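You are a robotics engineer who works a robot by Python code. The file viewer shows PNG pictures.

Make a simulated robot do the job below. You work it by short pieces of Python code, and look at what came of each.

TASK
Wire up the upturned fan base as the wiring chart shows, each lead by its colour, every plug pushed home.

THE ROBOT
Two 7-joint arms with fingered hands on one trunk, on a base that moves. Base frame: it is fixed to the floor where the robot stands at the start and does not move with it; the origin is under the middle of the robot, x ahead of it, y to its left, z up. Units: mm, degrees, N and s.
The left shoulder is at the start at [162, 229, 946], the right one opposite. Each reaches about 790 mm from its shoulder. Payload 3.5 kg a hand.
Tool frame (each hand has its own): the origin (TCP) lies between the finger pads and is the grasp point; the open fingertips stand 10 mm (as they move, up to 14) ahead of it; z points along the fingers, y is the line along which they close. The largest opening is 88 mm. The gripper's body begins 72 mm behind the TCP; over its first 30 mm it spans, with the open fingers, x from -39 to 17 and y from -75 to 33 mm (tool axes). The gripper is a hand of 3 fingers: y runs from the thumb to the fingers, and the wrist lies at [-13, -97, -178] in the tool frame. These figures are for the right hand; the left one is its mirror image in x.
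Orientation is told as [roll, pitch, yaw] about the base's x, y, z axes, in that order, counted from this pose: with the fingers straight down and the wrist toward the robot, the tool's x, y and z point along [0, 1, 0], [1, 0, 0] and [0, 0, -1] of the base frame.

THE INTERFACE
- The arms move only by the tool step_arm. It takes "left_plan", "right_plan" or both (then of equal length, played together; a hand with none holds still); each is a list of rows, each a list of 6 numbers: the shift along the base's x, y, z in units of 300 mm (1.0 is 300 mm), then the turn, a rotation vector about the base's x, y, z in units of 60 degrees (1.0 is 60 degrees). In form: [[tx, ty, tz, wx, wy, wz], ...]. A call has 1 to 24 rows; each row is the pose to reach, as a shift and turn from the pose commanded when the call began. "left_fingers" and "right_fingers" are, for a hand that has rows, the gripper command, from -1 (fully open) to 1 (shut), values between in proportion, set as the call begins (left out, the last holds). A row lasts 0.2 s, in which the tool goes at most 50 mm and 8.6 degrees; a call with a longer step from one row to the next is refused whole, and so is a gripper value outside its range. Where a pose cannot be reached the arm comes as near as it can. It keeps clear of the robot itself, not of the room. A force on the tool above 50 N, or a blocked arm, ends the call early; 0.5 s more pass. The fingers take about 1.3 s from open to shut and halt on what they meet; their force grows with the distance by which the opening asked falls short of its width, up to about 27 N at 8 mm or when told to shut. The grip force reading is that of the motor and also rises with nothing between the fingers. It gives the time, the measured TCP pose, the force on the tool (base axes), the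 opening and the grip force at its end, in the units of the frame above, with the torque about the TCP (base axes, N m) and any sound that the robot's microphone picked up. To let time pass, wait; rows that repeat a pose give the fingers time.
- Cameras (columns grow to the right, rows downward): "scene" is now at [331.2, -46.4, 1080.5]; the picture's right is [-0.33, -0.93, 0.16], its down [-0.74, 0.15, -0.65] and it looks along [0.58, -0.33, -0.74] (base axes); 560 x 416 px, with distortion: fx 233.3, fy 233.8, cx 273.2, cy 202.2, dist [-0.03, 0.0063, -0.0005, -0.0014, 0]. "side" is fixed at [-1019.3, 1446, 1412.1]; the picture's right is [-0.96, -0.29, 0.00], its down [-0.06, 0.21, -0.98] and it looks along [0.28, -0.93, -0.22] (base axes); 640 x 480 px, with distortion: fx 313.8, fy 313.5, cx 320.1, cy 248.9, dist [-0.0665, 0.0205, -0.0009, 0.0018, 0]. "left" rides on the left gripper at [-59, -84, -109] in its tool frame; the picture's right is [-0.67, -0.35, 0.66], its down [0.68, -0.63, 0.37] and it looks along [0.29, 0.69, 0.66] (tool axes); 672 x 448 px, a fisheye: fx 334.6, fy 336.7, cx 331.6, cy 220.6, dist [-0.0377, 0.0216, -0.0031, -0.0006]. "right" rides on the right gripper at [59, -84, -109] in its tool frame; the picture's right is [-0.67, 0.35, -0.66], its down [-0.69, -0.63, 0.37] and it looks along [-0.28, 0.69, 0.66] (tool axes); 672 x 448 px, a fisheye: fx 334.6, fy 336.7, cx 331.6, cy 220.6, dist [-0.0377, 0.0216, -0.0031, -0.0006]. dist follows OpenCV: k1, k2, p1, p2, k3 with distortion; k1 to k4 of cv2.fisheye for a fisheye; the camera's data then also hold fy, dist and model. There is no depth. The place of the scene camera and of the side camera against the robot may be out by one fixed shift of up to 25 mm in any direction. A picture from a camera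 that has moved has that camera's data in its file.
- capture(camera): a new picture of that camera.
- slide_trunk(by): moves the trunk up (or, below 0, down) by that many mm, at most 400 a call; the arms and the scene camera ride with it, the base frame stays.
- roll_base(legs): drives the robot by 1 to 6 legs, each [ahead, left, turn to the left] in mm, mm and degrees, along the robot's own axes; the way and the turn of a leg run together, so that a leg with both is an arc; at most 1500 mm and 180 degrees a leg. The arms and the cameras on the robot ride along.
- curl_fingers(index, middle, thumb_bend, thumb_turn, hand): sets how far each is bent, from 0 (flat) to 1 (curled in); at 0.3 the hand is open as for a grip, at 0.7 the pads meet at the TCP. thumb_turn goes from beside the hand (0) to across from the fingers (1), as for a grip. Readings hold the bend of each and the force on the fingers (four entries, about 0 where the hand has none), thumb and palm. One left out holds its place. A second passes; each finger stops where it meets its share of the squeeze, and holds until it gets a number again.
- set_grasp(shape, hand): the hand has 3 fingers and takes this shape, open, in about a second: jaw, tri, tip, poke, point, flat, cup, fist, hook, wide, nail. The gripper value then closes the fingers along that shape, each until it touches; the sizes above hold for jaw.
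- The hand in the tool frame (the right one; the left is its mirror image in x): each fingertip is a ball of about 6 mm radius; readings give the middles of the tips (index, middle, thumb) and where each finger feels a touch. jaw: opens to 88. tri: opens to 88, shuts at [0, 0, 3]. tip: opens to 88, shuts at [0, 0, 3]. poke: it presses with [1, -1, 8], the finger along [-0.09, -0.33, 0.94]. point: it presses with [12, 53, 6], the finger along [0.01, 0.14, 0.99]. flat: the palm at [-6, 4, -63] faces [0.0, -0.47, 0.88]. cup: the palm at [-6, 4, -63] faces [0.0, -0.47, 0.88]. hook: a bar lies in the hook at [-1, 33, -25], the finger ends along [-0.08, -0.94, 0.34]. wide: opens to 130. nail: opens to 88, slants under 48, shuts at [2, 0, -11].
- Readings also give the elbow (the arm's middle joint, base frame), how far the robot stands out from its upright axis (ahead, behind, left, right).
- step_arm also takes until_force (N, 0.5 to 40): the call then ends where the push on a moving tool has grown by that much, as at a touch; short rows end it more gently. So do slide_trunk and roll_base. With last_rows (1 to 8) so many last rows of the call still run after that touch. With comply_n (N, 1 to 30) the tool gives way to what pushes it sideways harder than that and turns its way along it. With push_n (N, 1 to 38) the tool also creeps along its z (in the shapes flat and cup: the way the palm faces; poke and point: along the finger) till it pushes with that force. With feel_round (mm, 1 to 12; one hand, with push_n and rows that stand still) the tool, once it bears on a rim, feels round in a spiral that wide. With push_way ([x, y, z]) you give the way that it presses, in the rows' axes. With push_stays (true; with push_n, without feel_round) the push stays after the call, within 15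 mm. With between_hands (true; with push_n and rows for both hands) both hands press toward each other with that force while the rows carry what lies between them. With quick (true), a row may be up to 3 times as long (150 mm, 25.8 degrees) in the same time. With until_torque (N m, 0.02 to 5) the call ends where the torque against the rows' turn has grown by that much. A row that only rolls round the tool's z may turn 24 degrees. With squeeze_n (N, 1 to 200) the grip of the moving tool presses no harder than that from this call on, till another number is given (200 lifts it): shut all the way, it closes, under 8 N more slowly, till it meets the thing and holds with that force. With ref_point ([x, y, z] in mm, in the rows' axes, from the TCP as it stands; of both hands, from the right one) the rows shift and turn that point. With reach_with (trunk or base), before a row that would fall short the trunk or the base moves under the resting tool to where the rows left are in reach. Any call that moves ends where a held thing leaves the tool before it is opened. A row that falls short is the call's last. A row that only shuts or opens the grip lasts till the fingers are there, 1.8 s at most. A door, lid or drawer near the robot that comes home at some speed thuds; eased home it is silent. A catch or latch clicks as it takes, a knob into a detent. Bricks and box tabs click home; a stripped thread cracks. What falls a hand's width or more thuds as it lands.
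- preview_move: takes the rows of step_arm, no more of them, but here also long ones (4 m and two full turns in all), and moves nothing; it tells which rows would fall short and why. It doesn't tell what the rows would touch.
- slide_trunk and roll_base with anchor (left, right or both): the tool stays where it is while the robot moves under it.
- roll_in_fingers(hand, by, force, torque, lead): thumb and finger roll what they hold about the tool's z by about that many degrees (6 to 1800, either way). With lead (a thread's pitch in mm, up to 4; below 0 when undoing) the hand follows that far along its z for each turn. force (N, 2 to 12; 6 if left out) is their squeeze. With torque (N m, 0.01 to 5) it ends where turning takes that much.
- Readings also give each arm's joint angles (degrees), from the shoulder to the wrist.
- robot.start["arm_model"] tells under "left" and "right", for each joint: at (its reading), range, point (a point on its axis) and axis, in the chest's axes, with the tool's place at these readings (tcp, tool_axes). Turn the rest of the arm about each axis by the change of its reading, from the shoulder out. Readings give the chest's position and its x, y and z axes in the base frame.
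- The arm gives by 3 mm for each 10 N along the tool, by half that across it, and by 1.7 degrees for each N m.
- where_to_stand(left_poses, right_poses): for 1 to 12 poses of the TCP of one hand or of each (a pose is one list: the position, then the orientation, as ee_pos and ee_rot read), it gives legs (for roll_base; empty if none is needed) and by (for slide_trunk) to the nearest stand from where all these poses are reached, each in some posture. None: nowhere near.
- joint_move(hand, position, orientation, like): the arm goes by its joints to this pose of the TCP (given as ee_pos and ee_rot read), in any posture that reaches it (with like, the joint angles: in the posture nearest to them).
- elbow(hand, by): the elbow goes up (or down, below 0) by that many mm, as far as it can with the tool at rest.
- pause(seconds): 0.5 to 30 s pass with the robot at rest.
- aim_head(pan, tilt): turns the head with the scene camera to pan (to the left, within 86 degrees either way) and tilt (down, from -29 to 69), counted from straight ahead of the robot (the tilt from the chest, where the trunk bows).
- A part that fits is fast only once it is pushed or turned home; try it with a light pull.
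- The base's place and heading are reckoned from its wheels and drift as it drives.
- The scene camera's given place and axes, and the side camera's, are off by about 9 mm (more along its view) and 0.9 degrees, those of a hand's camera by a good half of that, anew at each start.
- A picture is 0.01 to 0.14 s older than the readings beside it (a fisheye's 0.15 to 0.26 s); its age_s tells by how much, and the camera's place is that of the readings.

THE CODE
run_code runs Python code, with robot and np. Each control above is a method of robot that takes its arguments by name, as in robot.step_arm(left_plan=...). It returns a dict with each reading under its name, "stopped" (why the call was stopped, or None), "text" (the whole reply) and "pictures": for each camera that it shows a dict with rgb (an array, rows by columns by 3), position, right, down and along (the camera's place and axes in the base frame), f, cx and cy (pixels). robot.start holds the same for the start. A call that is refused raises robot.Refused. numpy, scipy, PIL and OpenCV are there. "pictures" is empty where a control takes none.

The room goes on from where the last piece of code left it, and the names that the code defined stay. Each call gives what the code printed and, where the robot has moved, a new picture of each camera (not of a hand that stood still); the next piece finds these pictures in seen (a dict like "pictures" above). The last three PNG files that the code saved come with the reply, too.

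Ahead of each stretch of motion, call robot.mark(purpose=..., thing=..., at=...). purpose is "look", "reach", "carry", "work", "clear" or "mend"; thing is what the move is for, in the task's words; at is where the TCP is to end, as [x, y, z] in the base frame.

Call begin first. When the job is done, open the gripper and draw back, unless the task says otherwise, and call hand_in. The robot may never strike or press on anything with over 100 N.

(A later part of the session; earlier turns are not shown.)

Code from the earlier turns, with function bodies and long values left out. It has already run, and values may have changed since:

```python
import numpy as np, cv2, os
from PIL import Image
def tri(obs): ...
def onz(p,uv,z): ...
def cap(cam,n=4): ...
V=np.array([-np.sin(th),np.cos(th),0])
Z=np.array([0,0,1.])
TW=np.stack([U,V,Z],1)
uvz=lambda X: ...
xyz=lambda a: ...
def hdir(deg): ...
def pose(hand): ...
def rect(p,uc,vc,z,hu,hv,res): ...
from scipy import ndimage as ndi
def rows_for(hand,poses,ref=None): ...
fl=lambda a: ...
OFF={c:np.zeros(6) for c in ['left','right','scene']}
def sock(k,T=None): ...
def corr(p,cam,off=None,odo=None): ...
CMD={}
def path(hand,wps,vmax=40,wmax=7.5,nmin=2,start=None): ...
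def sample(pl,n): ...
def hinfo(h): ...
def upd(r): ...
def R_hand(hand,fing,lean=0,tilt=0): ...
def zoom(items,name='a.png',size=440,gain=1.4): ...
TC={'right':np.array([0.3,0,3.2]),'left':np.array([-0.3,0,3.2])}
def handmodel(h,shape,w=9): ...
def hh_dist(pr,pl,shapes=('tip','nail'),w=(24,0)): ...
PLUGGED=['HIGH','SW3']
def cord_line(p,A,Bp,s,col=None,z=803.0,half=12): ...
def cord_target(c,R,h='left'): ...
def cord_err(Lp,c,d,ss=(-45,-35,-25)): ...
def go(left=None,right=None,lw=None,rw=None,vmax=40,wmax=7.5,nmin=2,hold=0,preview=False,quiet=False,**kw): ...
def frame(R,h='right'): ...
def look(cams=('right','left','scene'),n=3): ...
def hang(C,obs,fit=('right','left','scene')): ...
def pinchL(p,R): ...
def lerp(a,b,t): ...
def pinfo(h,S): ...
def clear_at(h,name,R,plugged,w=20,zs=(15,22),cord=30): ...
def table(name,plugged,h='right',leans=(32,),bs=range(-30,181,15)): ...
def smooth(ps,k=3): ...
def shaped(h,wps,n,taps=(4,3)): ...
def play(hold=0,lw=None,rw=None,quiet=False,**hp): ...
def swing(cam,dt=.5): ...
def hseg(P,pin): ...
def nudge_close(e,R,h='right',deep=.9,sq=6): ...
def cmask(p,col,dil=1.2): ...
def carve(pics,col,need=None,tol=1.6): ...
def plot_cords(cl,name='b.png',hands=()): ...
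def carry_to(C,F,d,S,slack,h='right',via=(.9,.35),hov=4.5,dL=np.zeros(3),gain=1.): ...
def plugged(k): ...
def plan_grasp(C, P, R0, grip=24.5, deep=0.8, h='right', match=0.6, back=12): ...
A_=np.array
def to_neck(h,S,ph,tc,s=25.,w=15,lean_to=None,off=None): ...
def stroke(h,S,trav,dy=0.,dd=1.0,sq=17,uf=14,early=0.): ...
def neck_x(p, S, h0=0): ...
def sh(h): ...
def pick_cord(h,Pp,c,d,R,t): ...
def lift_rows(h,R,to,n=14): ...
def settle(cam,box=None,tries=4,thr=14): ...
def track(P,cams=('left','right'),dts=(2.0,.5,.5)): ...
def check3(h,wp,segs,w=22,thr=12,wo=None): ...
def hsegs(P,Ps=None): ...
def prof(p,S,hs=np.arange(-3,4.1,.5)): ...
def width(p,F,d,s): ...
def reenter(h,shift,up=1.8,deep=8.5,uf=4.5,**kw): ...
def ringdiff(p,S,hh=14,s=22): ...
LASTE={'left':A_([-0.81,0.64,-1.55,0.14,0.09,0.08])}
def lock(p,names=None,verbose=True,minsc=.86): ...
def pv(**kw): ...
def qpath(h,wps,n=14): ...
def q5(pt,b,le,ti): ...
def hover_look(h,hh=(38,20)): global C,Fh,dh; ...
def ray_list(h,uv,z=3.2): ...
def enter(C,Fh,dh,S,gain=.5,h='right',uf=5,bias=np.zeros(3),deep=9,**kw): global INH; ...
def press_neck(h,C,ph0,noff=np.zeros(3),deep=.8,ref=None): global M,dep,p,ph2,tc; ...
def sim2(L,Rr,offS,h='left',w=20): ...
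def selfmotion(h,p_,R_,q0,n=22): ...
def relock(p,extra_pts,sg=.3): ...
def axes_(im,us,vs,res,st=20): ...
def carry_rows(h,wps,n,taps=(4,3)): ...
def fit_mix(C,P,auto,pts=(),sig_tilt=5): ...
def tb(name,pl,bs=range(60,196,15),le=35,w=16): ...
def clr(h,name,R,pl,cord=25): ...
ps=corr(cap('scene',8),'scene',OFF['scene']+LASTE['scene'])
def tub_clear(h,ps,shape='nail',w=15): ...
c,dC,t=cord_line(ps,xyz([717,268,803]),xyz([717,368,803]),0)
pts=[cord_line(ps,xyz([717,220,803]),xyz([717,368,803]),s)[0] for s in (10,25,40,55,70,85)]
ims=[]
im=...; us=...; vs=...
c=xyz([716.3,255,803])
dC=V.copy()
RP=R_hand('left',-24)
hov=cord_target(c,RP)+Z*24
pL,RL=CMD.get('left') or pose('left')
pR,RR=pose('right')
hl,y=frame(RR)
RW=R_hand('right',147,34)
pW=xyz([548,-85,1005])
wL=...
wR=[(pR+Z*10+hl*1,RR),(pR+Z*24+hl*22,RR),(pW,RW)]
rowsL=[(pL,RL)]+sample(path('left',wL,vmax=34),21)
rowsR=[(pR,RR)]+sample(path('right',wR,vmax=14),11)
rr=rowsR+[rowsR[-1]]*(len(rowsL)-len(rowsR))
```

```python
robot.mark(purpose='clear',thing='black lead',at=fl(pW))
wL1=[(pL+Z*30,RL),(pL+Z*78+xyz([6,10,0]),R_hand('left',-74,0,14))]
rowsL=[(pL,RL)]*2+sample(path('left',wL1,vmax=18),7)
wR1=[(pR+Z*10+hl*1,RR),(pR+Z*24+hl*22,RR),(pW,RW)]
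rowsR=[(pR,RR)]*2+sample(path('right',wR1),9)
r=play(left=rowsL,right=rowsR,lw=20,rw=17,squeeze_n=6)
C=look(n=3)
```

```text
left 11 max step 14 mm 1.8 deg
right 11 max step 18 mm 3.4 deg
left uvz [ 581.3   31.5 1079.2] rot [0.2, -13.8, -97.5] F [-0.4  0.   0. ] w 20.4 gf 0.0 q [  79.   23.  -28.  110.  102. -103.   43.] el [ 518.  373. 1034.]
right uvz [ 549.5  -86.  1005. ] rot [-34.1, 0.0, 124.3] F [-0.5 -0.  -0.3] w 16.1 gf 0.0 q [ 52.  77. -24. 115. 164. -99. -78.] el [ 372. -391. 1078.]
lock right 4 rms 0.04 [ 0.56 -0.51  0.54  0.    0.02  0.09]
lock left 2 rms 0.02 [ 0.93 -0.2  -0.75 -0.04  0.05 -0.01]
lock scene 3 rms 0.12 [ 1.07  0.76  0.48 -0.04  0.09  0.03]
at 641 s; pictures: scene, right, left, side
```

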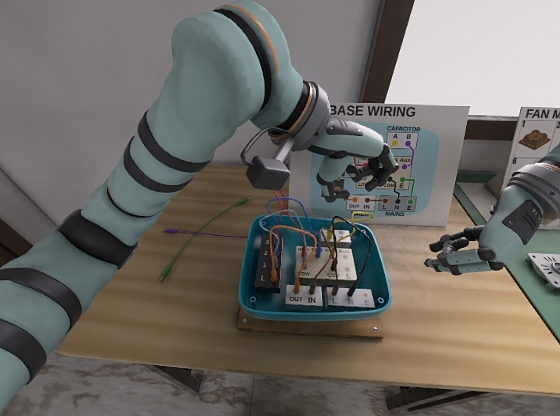

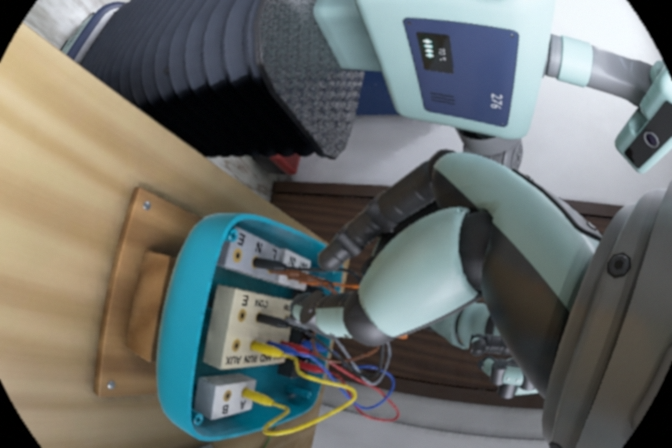

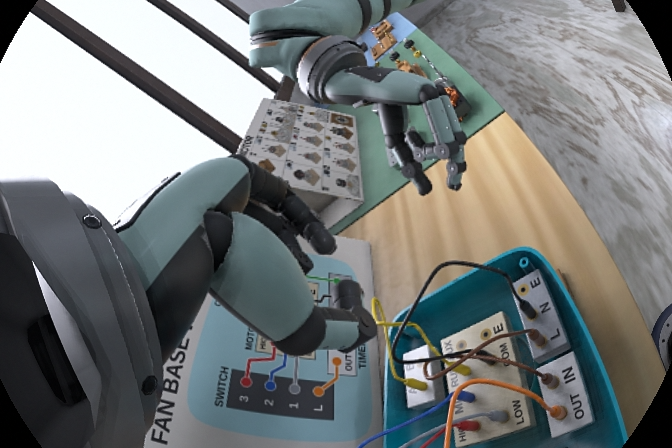

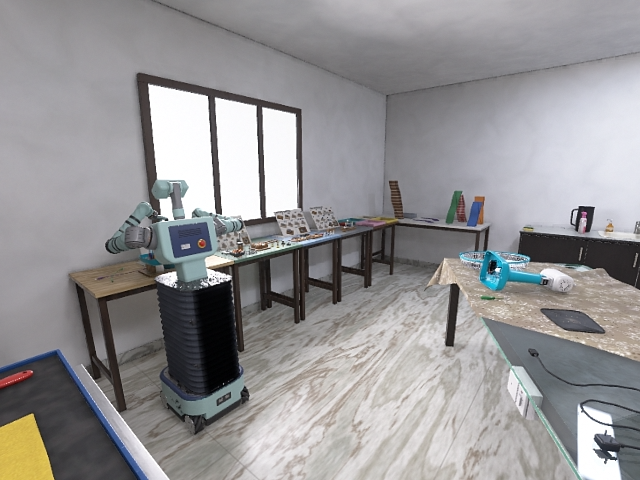

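```python
C=look(n=6); CL0=C
X=xyz([600,10,960])
zoom([(C['right'],A_([310.,345]),103,[]),(C['left'],A_([465.,335]),110,[]),(C['scene'],X,48,[])],size=660,gain=1.4)
```

```text
lock right 4 rms 0.04 [ 0.55 -0.51  0.54  0.    0.03  0.09]
lock left 2 rms 0.02 [ 0.96 -0.19 -0.71 -0.04  0.05 -0.01]
lock scene 3 rms 0.12 [ 1.08  0.76  0.49 -0.04  0.09  0.02]
box (207, 242) scale 3.2 at x 0
box (355, 225) scale 3.0 at x 660
box (303, 192) scale 6.88 at x 1320
at 641 s; pictures: a.png
```

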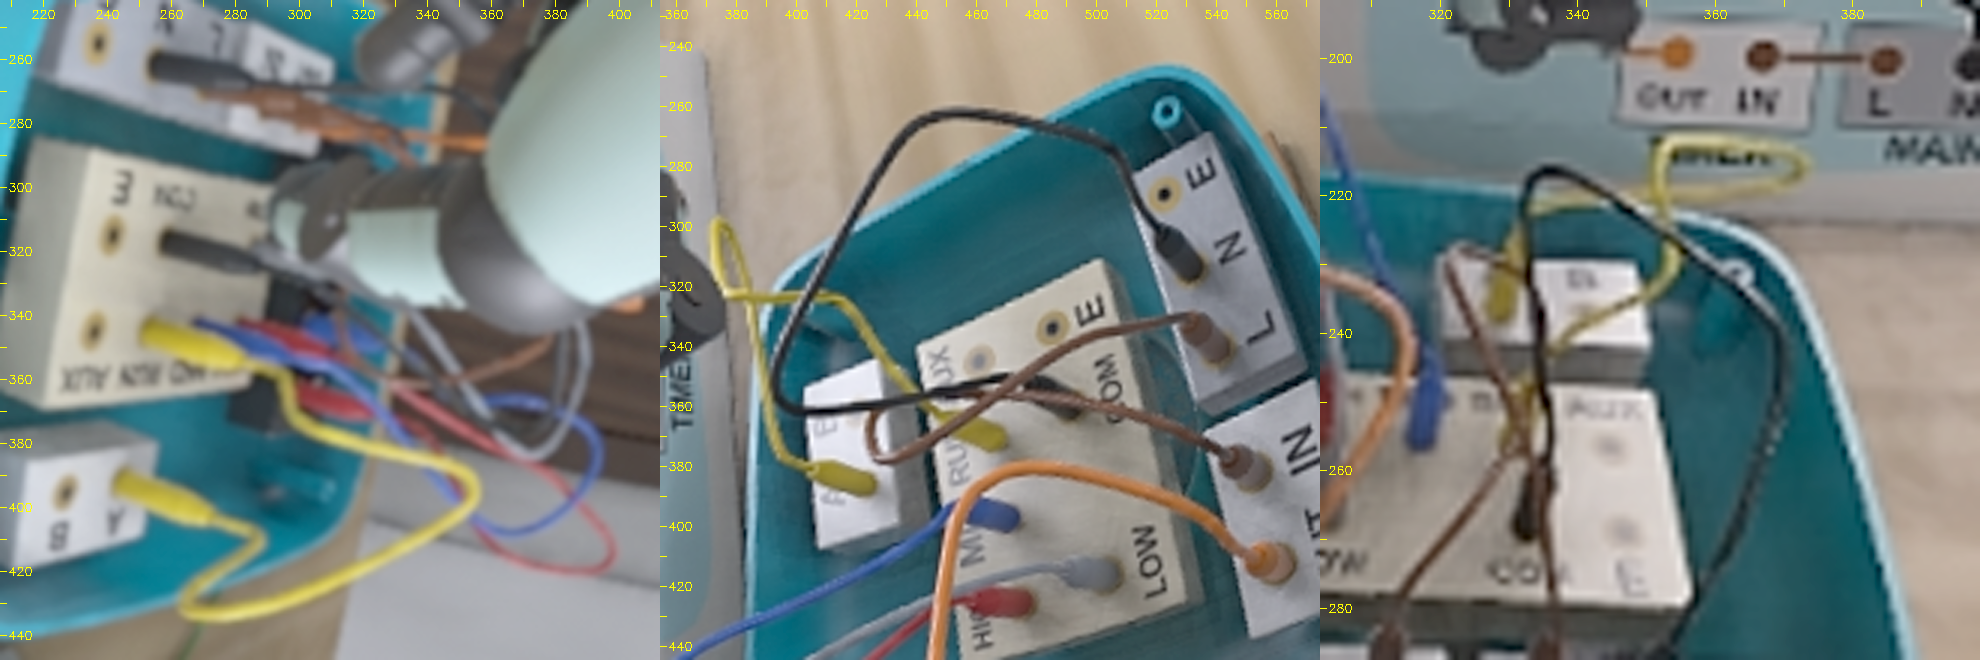

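```python
def zp(pts,box,s,x0): return (A_(pts,dtype=float)-[x0,0])/s+box-.5 if False else (np.array(pts,float)-[x0,0])/s+np.array(box)-.5
def dens(P,n=80):
    P=np.array(P,float); s=np.r_[0,np.cumsum(np.linalg.norm(np.diff(P,axis=0),axis=1))]; t=np.linspace(0,s[-1],n); return np.c_[[np.interp(t,s,P[:,k]) for k in range(P.shape[1])]].T
def rays(p,uv):
    return np.array([(lambda X:(X-p['position'])/np.linalg.norm(X-p['position']))(onz(p,q,850.)) for q in uv])
def curve3(pa,A,pb,B,n=90):
    a,b=rays(pa,dens(A,n)),rays(pb,dens(B,n)); w=pa['position']-pb['position']
    ab=a@b.T; aw=(a@w)[:,None]; bw=(b@w)[None]; den=1-ab**2; s=(ab*bw-aw)/den; t=(bw-ab*aw)/den
    Xa=pa['position']+s[...,None]*a[:,None]; Xb=pb['position']+t[...,None]*b[None]; E=np.linalg.norm(Xa-Xb,axis=2); X=(Xa+Xb)/2
    D=np.full((n,n),1e9); D[0,0]=E[0,0]; bk={}
    for i in range(n):
        for j in range(n):
            if i or j:
                o=[(D[i-di,j-dj]+E[i,j]*(di+dj)+.15*np.linalg.norm(X[i,j]-X[i-di,j-dj])**2,(i-di,j-dj)) for di,dj in ((1,1),(1,0),(0,1)) if i>=di and j>=dj]; D[i,j],bk[i,j]=min(o)
    k=(n-1,n-1); out=[k]
    while k!=(0,0): k=bk[k]; out.append(k)
    Xs=np.array([X[k] for k in out[::-1]]); Xs=ndi.gaussian_filter1d(Xs,2,axis=0,mode='nearest'); print('err',np.mean([E[k] for k in out]).round(1),'len',np.linalg.norm(np.diff(Xs,axis=0),axis=1).sum().round()); return dens(Xs,26)
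zs=lambda p:zp(p,(303,192),6.875,1320); zr=lambda p:zp(p,(207,242),3.204,0); zl=lambda p:zp(p,(355,225),3.0,660)
YEL=curve3(C['scene'],zs([(1508,250),(1528,210),(1600,197),(1700,195),(1770,187),(1806,165),(1790,148),(1730,143),(1668,143),(1658,190),(1675,250),(1660,290),(1600,320),(1555,350),(1525,390)]),
           C['right'],zr([(210,515),(265,540),(215,580),(187,605),(215,617),(330,585),(440,535),(478,495),(455,468),(380,457),(300,420),(285,380),(245,358)]))
print((YEL@TW).round().astype(int).tolist())
BLK=curve3(C['scene'],zs([(1528,480),(1545,440),(1543,370),(1530,280),(1527,195),(1548,172),(1590,183),(1680,235),(1760,295),(1783,340),(1780,410),(1755,500),(1722,570),(1680,635)]),
           C['left'],zl([(1025,379),(960,388),(880,406),(805,412),(778,395),(790,330),(830,240),(880,160),(915,125),(965,112),(1040,125),(1115,152),(1140,195),(1163,230)]))
print((BLK@TW).round().astype(int).tolist())
plot_cords({'yellow':dens(YEL,150),'purple':dens(BLK,150),**{k:carve([C['left'],C['right'],C['scene']],k) for k in ('red','blue')}})
```

```text
err 0.5 len 249.0
[[652, 35, 931], [652, 33, 941], [651, 28, 949], [650, 19, 953], [650, 9, 956], [648, 0, 959], [647, -10, 961], [647, -19, 963], [650, -29, 964], [648, -33, 973], [643, -29, 981], [639, -23, 987], [639, -13, 989], [634, -7, 994], [628, -4, 1001], [623, 3, 1006], [621, 12, 1005], [616, 14, 999], [615, 12, 989], [614, 8, 980], [613, 7, 970], [611, 11, 962], [610, 19, 955], [608, 26, 949], [607, 31, 941], [605, 35, 932]]
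err 0.6 len 244.0
[[579, 35, 934], [581, 36, 943], [586, 37, 951], [589, 39, 960], [594, 41, 969], [599, 42, 977], [604, 44, 985], [607, 45, 994], [608, 45, 1004], [603, 44, 1012], [597, 42, 1019], [593, 33, 1018], [589, 25, 1016], [584, 17, 1014], [578, 9, 1012], [571, 4, 1011], [561, 2, 1012], [552, 3, 1009], [546, 4, 1002], [540, 5, 994], [535, 7, 985], [532, 9, 977], [531, 10, 967], [532, 10, 957], [533, 10, 947], [534, 10, 938]]
at 641 s; pictures: b.png
```

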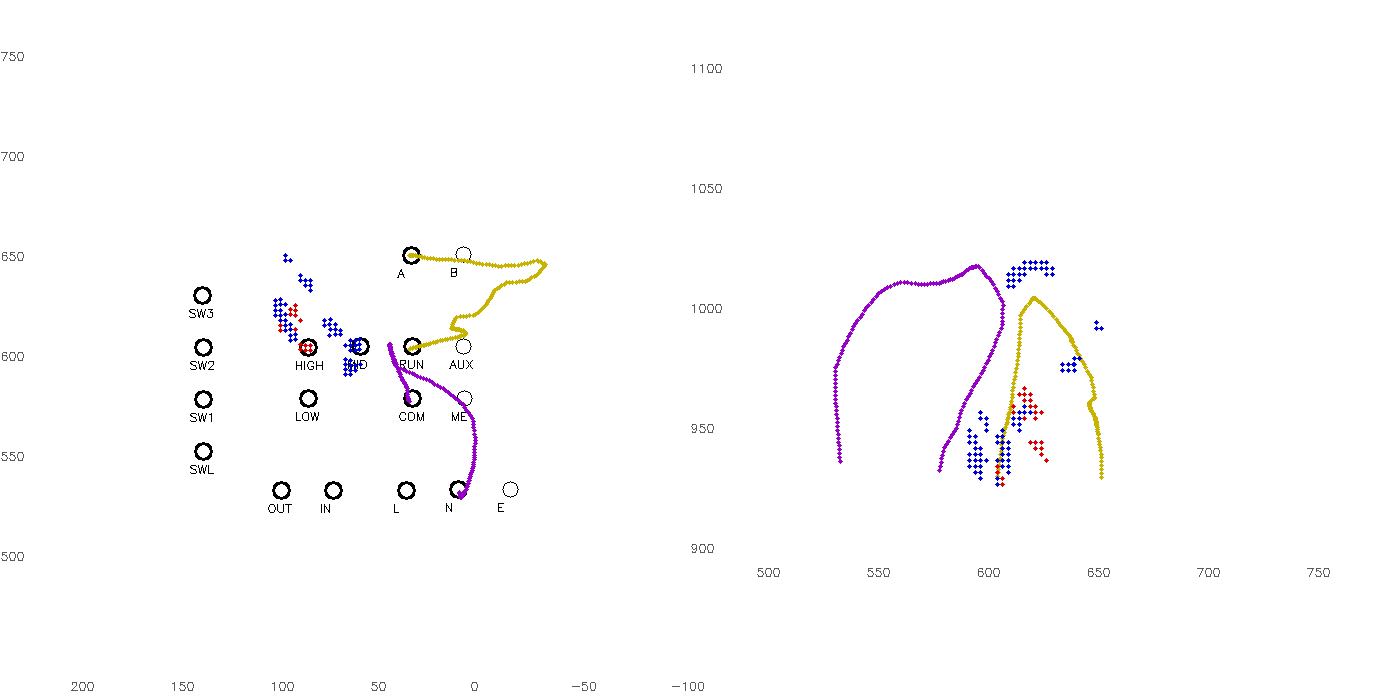

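```python
wL=[(xyz([680,215,1078]),R_hand('left',-38,0,4)),(xyz([714,256,960]),RP),(hov,RP)]
print(pv(left=wL))
robot.mark(purpose='reach',thing='purple lead',at=fl(cord_target(c,RP)))
r=go(left=wL,lw=15,hold=3,vmax=38)
pl=corr(cap('left',4),'left'); print(cord_err(pl,c,dC,(-45,-35,-25,-15,15,30)))
im,us,vs=rect(pl,730,250,803,80,130,.3); im=axes_(np.clip(im*1.3,0,255).astype(np.uint8).copy(),us,vs,.3)
q=uvz(c); cv2.drawMarker(im,(int((vs[0]-q[1])/.3),int((us[0]-q[0])/.3)),(0,255,255)); Image.fromarray(im).save('a.png')
```

```text
every row is in reach
left uvz [718.  257.9 817. ] rot [0.1, 0.4, -47.5] F [-0.4 -1.  -0.2] w 15.2 gf 0.0 q [ 48.  38. -30.  99.  66. -88.  47.] el [423. 493. 925.]
[np.float64(-2.5), np.float64(-1.5), np.float64(-0.8), np.float64(-0.3), np.float64(-1.6), np.float64(8.2)]
at 646 s; pictures: scene, left, side, a.png
```

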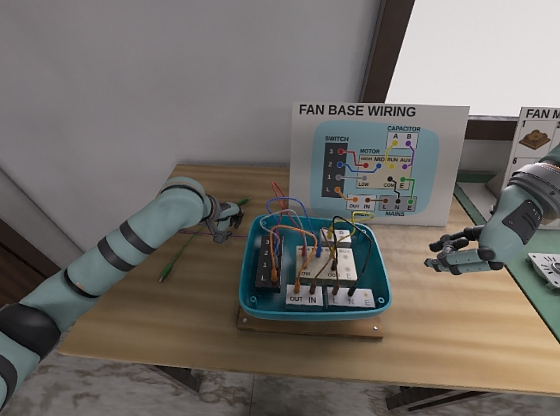

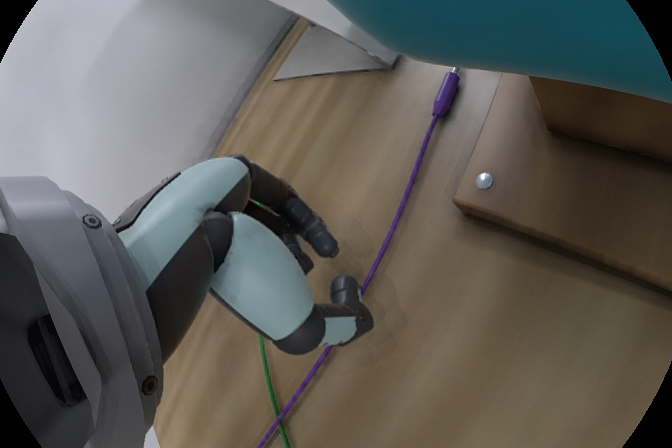

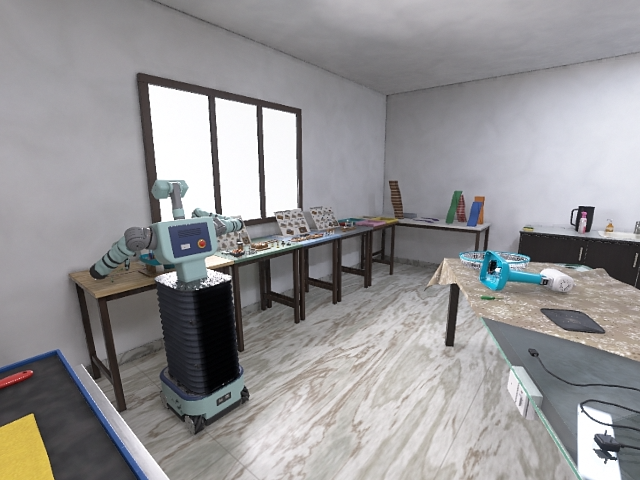

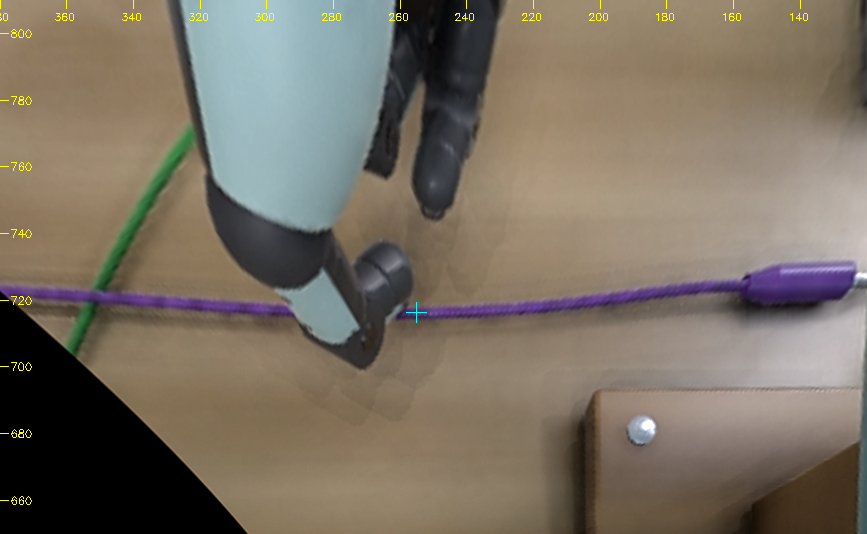

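```python
ok=pick_cord('left',pl,c,dC,RP,0.1)
r=upd(robot.pause(seconds=.5)); hinfo('left')
pl=corr(cap('left',3),'left'); zoom([(pl,A_([340.,280]),70,[])],size=700)
```

```text
lat [-0.9 -0.   0. ]
STOPPED: stopped in row 8 (left hand): the force on the tool changed by as much as was asked; the commanded pose now lies on the row's line, as far along as the tool got
left uvz [716.4 257.  795.6] rot [0.1, 0.4, -47.5] F [0.3 0.1 1.1] w 15.2 gf 0.0 q [ 46.  37. -31.  98.  63. -84.  45.] el [416. 491. 920.]
{'grip_width': 0.1, 'grip_force': 5.3, 'finger forces': [3.1, 0.0, 0.0, 0.0, 0.1, 0.0], 'fingertips': [[-2.7, 2.6, -9.8], [7.0, -2.6, -41.6], [-2.3, -7.2, -11.3]], 'touch': [[-5.9, 3.2, -5.4], None, None]}
[716.82883565 256.5845677  795.3       ]
{'grip_width': 0.1, 'grip_force': 5.2, 'finger forces': [3.5, 0.1, 0.0, 0.0, 0.1, 0.0], 'fingertips': [[-2.7, 2.6, -9.8], [6.6, -3.1, -46.1], [-2.3, -7.2, -11.3]], 'touch': [[-6.2, 2.5, -4.9], None, None]}
box (270, 210) scale 5.0 at x 0
at 650 s; pictures: scene, left, side, a.png
```

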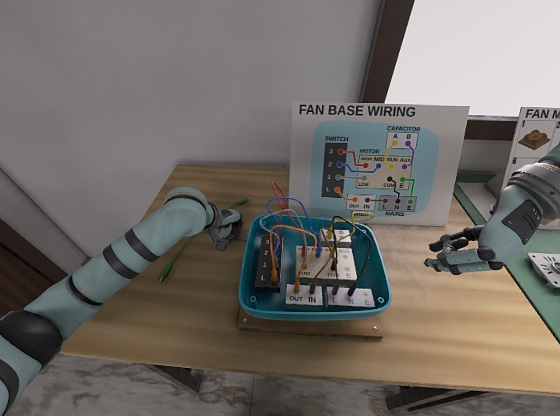

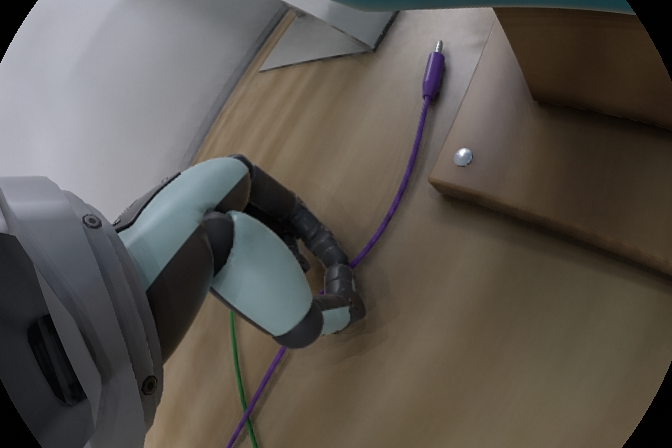

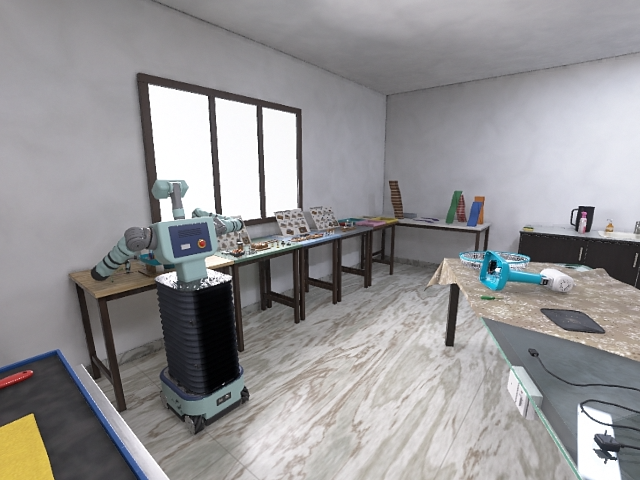

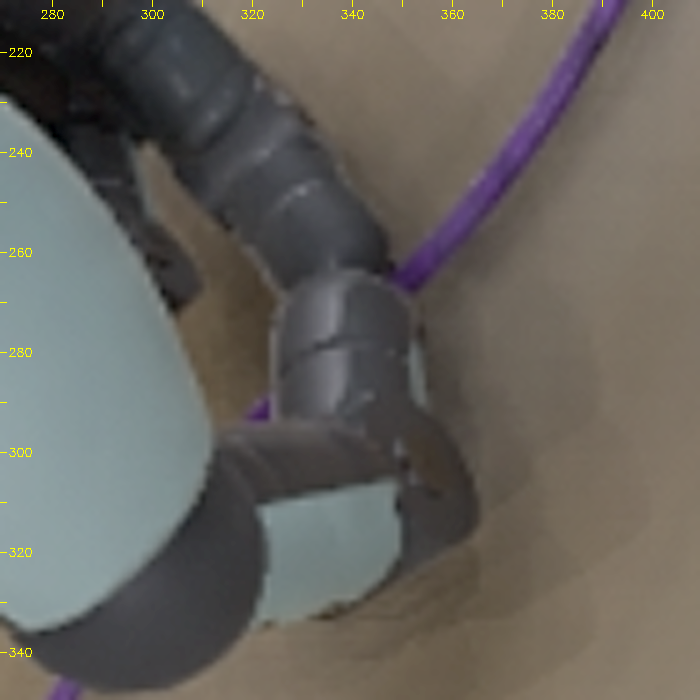

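```python
rows=lift_rows('left',RP,[(xyz([722,262,880]),RP),(xyz([728,268,1020]),R_hand('left',-30,0,4))],11)
robot.mark(purpose='carry',thing='purple lead to socket B',at=fl(rows[-1][0]))
r=play(left=rows,hold=1); hinfo('left')
```

```text
left 15 max step 21 mm 1.1 deg
left uvz [ 727.6  269.4 1016.7] rot [0.1, -4.1, -52.9] F [0.6 0.8 0.1] w 0.1 gf 5.0 q [  67.   48.  -23.  102.   94. -105.   52.] el [ 470.  510. 1032.]
{'grip_width': 0.1, 'grip_force': 5.0, 'finger forces': [0.1, 0.1, 0.0, 0.1, 0.1, 0.1], 'fingertips': [[-2.7, 2.6, -9.8], [7.3, -1.8, -48.1], [-2.3, -7.2, -11.3]], 'touch': None}
at 653 s; pictures: scene, left, side
```

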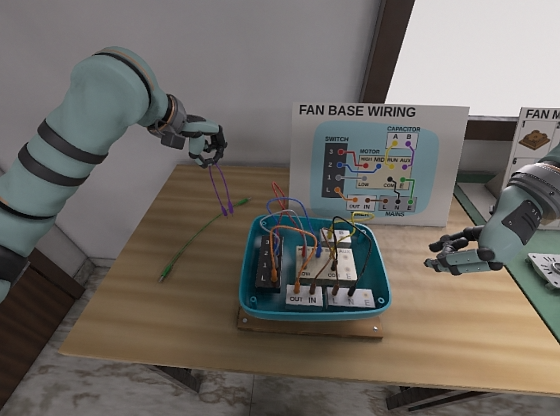

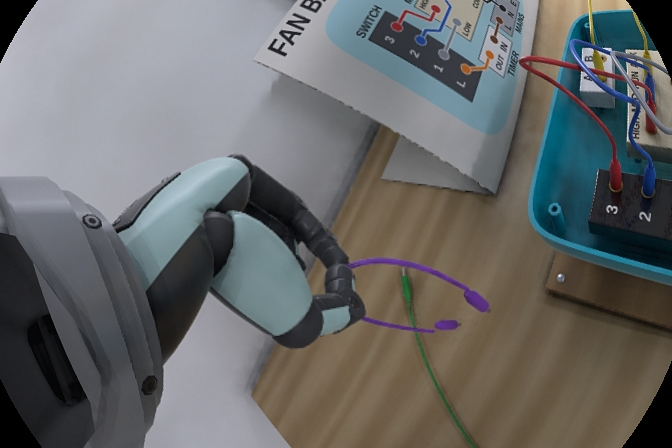

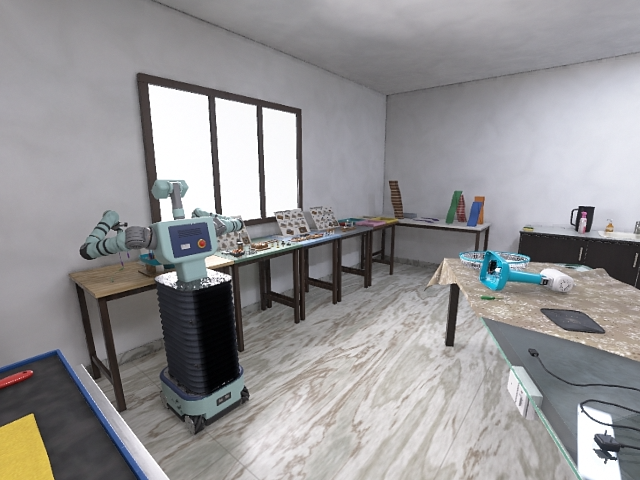

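```python
pl=corr(cap('left',4),'left'); ps=corr(cap('scene',6),'scene',OFF['scene']+LASTE['scene']); pr=lock(corr(cap('right',4),'right'))
zoom([(pl,A_([585.,110]),87,[]),(ps,A_([290.,215]),45,[]),(pr,A_([350.,380]),65,[])],size=640)
for nm,a,b in (('chart top left',(255,63),(292,102)),('chart foot left',(497,194),(288,214)),('red top',(521,62),(274,183)),('blue top',(572,44),(272,199))):
    X,e=tri([(pl,a),(ps,b)]); print(nm,uvz(X).round(),e)
```

```text
lock right 4 rms 0.05 [ 0.33 -1.08  1.32  0.07  0.02 -0.01]
box (498, 23) scale 3.68 at x 0
box (245, 170) scale 7.11 at x 640
box (285, 315) scale 4.92 at x 1280
chart top left [ 935.  120. 1061.] [0.3, 0.3]
chart foot left [774. 122. 825.] [6.5, 6.5]
red top [ 673.  145. 1020.] [1.1, 1.1]
blue top [ 640.  143. 1021.] [8.1, 8.1]
at 654 s; pictures: a.png
```

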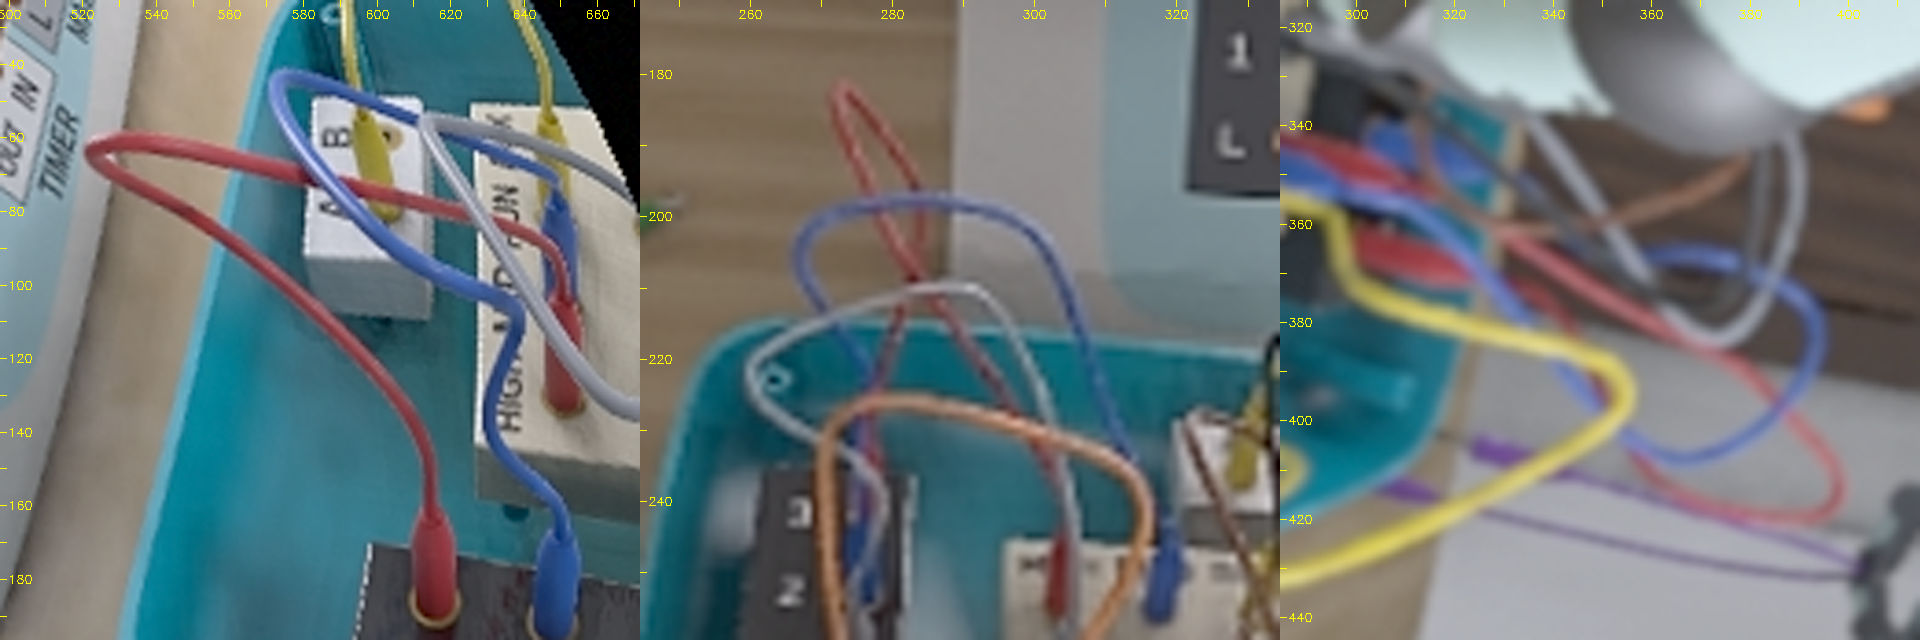

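```python
S_=sock('B'); print(uvz(S_))
def curve_clear(h,ps,Cv,shape='tip',w=9):
    A,ra,na=handmodel(h,shape,w); A=ps[0]+A@ps[1].T; D=np.linalg.norm(A[:,None]-dens(Cv,100)[None],axis=2)-ra[:,None]-1.5; i,j=np.unravel_index(D.argmin(),D.shape); return float(round(D[i,j],1)),na[i]
for spot in ([665,-70,958],[668,-55,958],[700,-5,958]):
    RH=R_hand('left',-100,0,16); pHw=xyz(spot)+Z*172-hdir(-13)*28
    wps=[(xyz([748,235,1100]),R_hand('left',-45,0,12)),(xyz([750,140,1128]),R_hand('left',-62,0,18)),(xyz([735,50,1130]),R_hand('left',-80,0,18)),(xyz([690,-25,1130]),R_hand('left',-92,0,17)),(pHw,RH)]
    rows,ok=carry_rows('left',wps,17)
    RI=R_hand('right',150,34); G=xyz(spot)+Z*17; tg=G-RI@TC['right']
    print(spot,pv(right=[(tg+frame(RI)[0]*25+Z*8,RI),(tg,RI),(S_+Z*35,RI),(S_+Z*18,RI)]),hh_dist((tg,RI),(pHw,RH),('tip','nail'),(21,0)),curve_clear('right',(tg,RI),YEL,w=21))
```

```text
[652.58278896   8.23042971 901.61394321]
every row is in reach
[665, -70, 958] every row is in reach (np.float64(45.6), 'wrist', 'md0') (21.0, 'ix1')
every row is in reach
[668, -55, 958] every row is in reach (np.float64(45.6), 'wrist', 'md0') (6.6, 'ix1')
every row is in reach
[700, -5, 958] every row is in reach (np.float64(45.6), 'wrist', 'md0') (17.5, 'ix0')
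at 654 s; pictures: scene, side
```

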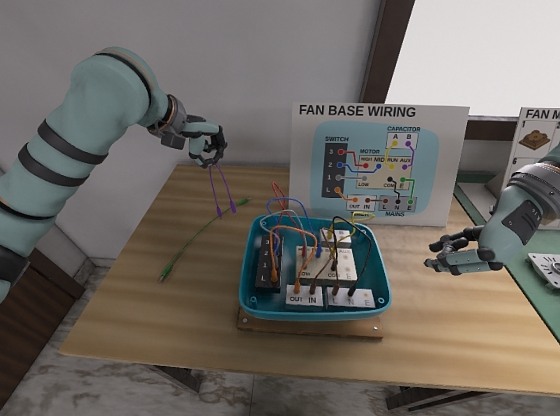

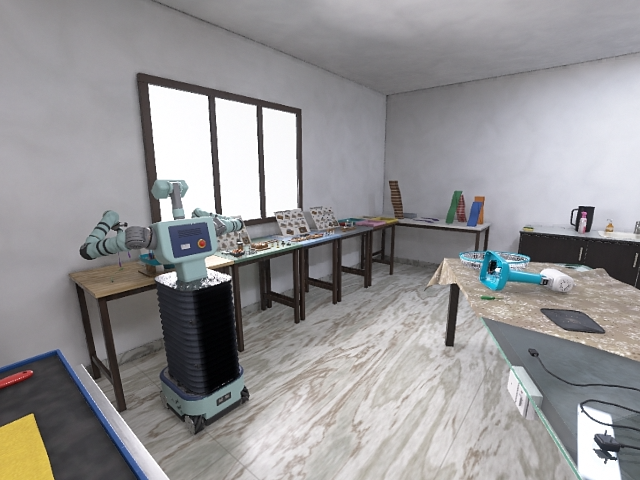

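```python
spot=xyz([668,-66,958]); RH=R_hand('left',-100,0,16); pHw=spot+Z*172-hdir(-13)*28
wps=[(xyz([748,240,1098]),R_hand('left',-45,0,12)),(xyz([750,140,1128]),R_hand('left',-62,0,18)),(xyz([738,50,1130]),R_hand('left',-80,0,18)),(xyz([695,-25,1131]),R_hand('left',-92,0,17)),(pHw,RH)]
rows,ok=carry_rows('left',wps,19)
RI=R_hand('right',150,34); pW=spot+Z*45+frame(RI)[0]*68
wR=[(pW,RI)]; print(uvz(pW),pv(right=wR))
rowsR=[CMD['right']]*8+sample(path('right',wR),12)
rr=rowsR+[rowsR[-1]]*(len(rows)-len(rowsR))
print(min(hh_dist(a,b,('tip','nail'),(21,0)) for a,b in zip(rr,rows)))
assert ok
robot.mark(purpose='carry',thing='purple lead to socket B',at=fl(pHw))
r=play(left=rows,right=rowsR)
r=upd(robot.pause(seconds=5))
C=look(n=3)
```

```text
every row is in reach
[ 634.         -124.88972746 1003.        ] right hand would fall short: row 2, 3, 4 (row 2: joint 5 at its end (1 is at the shoulder); short by 21.0 mm and 1.0 degrees; another posture of the arm reaches the last pose; with reach_with the robot looks for a place from which the rows are in reach)
(np.float64(71.4), 'wrist', 'md0')
left 24 max step 24 mm 4.5 deg
right 24 max step 9 mm 0.3 deg
OFF None ['right hand out of reach, approached as far as the arm can: row 13 (row 13: joint 5 at its end (1 is at the shoulder); short by 9.0 mm and 1.0 degrees)']
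OFF None ['right hand out of reach, approached as far as the arm can: row 13 (row 13: joint 5 at its end (1 is at the shoulder); short by 9.0 mm and 1.0 degrees)']
left uvz [ 742.    89.8 1127.4] rot [-0.3, -18.0, -94.2] F [ 0.5 -0.6 -0.6] w 0.1 gf 4.6 q [ 88.  25. -19.  72. 108. -99.  11.] el [ 534.  371. 1084.]
right uvz [ 575.9  -97.2 1001.9] rot [-34.2, 0.1, 124.8] F [-0.1 -0.3 -1. ] w 16.1 gf 0.0 q [  50.   66.  -14.  108.  164. -116.  -67.] el [ 394. -371. 1031.]
lock right 4 rms 0.02 [ 0.62 -1.13  1.18  0.07  0.04 -0.02]
lock left 3 rms 0.08 [ 0.61 -0.18 -0.76 -0.01  0.05  0.02]
lock scene 3 rms 0.14 [ 1.01  0.66  0.45 -0.04  0.07  0.01]
at 662 s; pictures: scene, right, left, side
```

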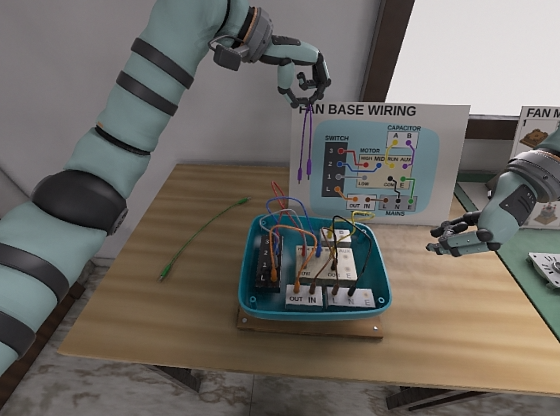

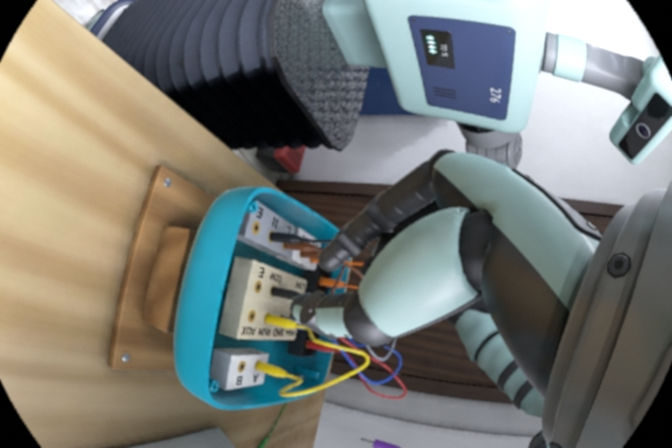

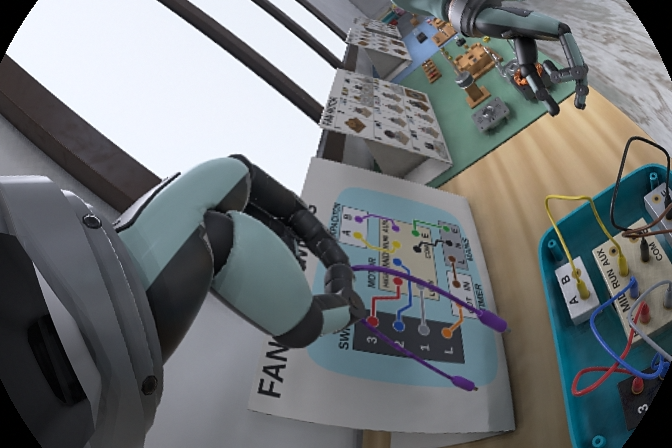

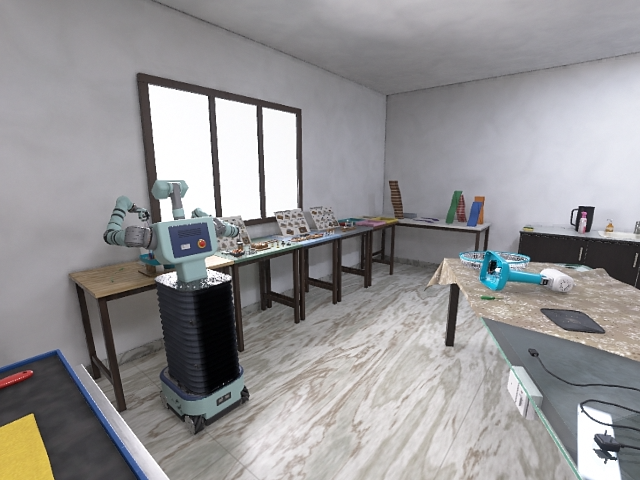

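```python
G=spot+Z*17
for b in (135,142,150):
    RI=R_hand('right',b,34); tg=G-RI@TC['right']; hl=frame(RI)[0]
    for w in (spot+Z*25+hl*60,spot+Z*45+hl*60):
        print(b,uvz(w).round(),pv(right=[(w,RI),(tg+hl*12,RI),(tg,RI),(S_+Z*35,R_hand('right',150,34)),(S_+Z*18,R_hand('right',150,34))])[:150])
```

```text
135 [ 626. -108.  983.] every row is in reach
135 [ 626. -108. 1003.] every row is in reach
142 [ 631. -113.  983.] every row is in reach
142 [ 631. -113. 1003.] every row is in reach
150 [ 638. -118.  983.] right hand would fall short: row 2 (row 2: joint 5 at its end (1 is at the shoulder); short by 32.0 mm and 1.0 degrees; another posture of the arm rea
150 [ 638. -118. 1003.] right hand would fall short: row 1, 2, 3 (row 1: joint 5 at its end (1 is at the shoulder); short by 7.0 mm and 1.0 degrees; another posture of the ar
at 662 s; pictures: scene, side
```

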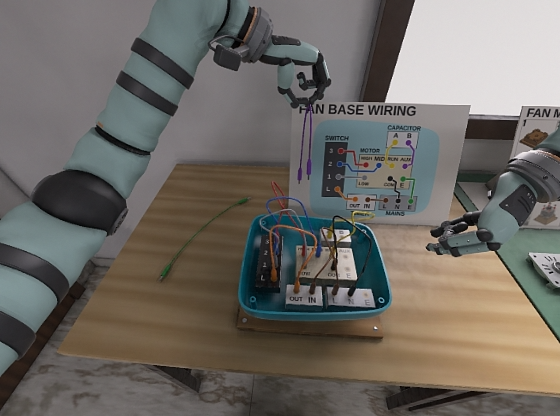

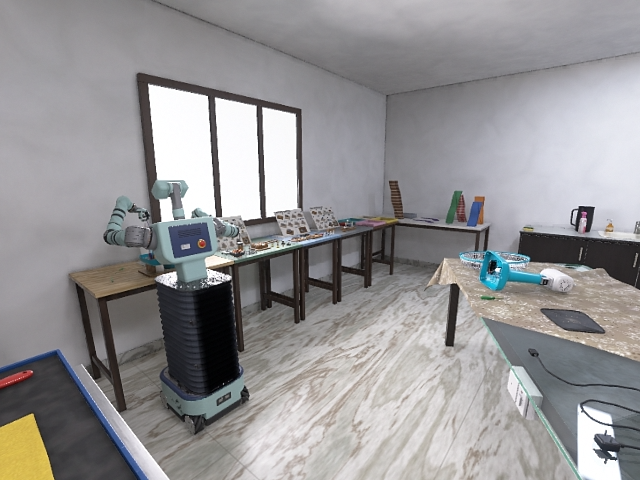

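```python
for b in (135,140,145,150,155): print(b,clr('right','B',R_hand('right',b,34),PLUGGED))
CMD['left']=pose('left'); CMD['right']=pose('right')
wps=[(xyz([735,40,1130]),R_hand('left',-80,0,18)),(xyz([695,-25,1131]),R_hand('left',-92,0,17)),(pHw,RH)]
rows,ok=carry_rows('left',wps,10)
RI=R_hand('right',138,34); pW=spot+Z*38+frame(RI)[0]*68
rowsR=sample(path('right',[(pW,RI)]),9); rr=rowsR+[rowsR[-1]]*(len(rows)-len(rowsR))
t_=robot.preview_move(left_plan=rows_for('left',rows,CMD['left']),right_plan=rows_for('right',rr,CMD['right']))['text'].split('\n')[0]; print(t_)
assert ok and 'every row' in t_
r=play(left=rows,right=rowsR)
if not r['stopped']: r=upd(robot.pause(seconds=5))
C=look(n=3)
```

```text
135 (9.3, 'A', 'ix2')
140 (10.1, 'A', 'ix2')
145 (11.0, 'A', 'ix2')
150 (11.9, 'A', 'ix2')
155 (12.8, 'A', 'ix2')
every row is in reach
every row is in reach
left 15 max step 21 mm 3.6 deg
right 15 max step 7 mm 1.3 deg
left uvz [ 641.8  -55.2 1128.6] rot [0.2, -15.9, -123.4] F [ 0.4 -0.1 -0.8] w 0.1 gf 4.4 q [  99.    7.  -22.   60.  119. -104.   -1.] el [ 525.  264. 1112.]
right uvz [ 622.5 -117.4  996.6] rot [-33.9, 0.3, 114.9] F [-0.  -0.2 -0.3] w 16.1 gf 0.0 q [  52.   64.  -14.  100.  157. -114.  -67.] el [ 398. -366. 1029.]
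lock right 4 rms 0.05 [ 0.48 -0.52  2.17  0.03  0.03  0.  ]
lock left 3 rms 0.03 [-0.25 -0.71  0.15  0.02 -0.01 -0.01]
lock scene 3 rms 0.08 [ 1.03  0.58  0.01 -0.04  0.08  0.01]
at 671 s; pictures: scene, right, left, side
```

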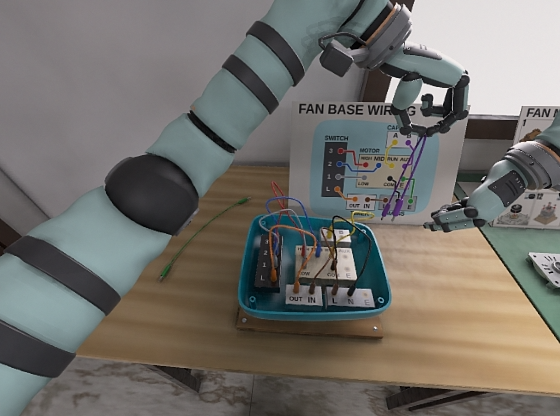

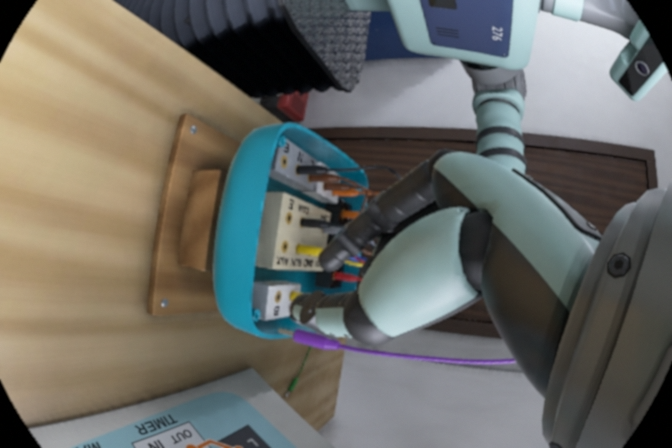

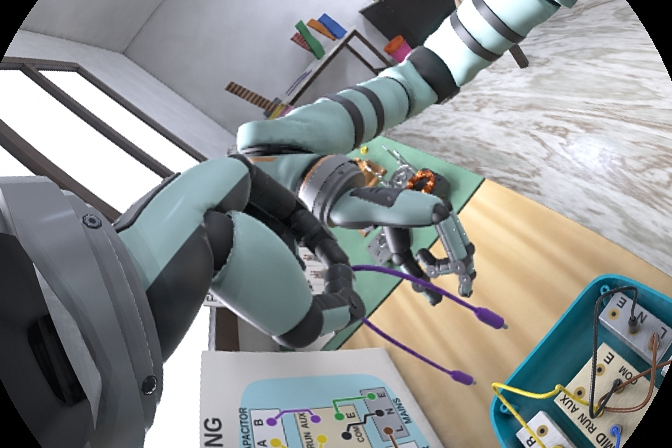

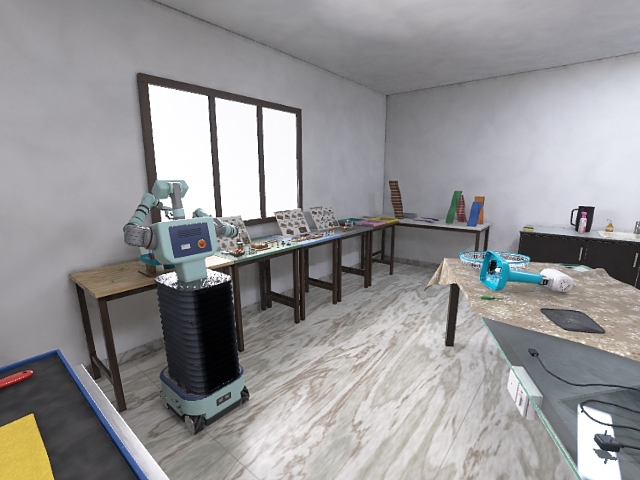

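```python
C=look(n=4)
P=hang(C,{'right':(314,340),'left':(462,377),'scene':(386,208)})
PS=hang(C,{'left':(488,317),'scene':(398,205)},fit=('left','scene'))
X=P[0]-P[1]*12
zoom([(C['right'],X,45,[P]),(C['left'],A_([475.,350]),50,[P,PS]),(C['scene'],X,20,[P,PS])],size=560,gain=1.4)
```

```text
lock right 4 rms 0.06 [ 0.48 -0.52  2.23  0.03  0.03  0.  ]
lock left 3 rms 0.03 [-0.23 -0.7   0.17  0.03 -0.01 -0.01]
lock scene 3 rms 0.09 [ 1.03  0.59  0.02 -0.03  0.08  0.01]
F [664.2 -60.4 959.1] d [ 0.001 -0.016 -1.   ] tilt 0.9
F [ 610.5  -46.  1016. ] d [-0.082 -0.038 -0.996] tilt 5.2
box (267, 294) scale 6.22 at x 0
box (425, 300) scale 5.6 at x 560
box (365, 189) scale 14.0 at x 1120
at 671 s; pictures: a.png
```

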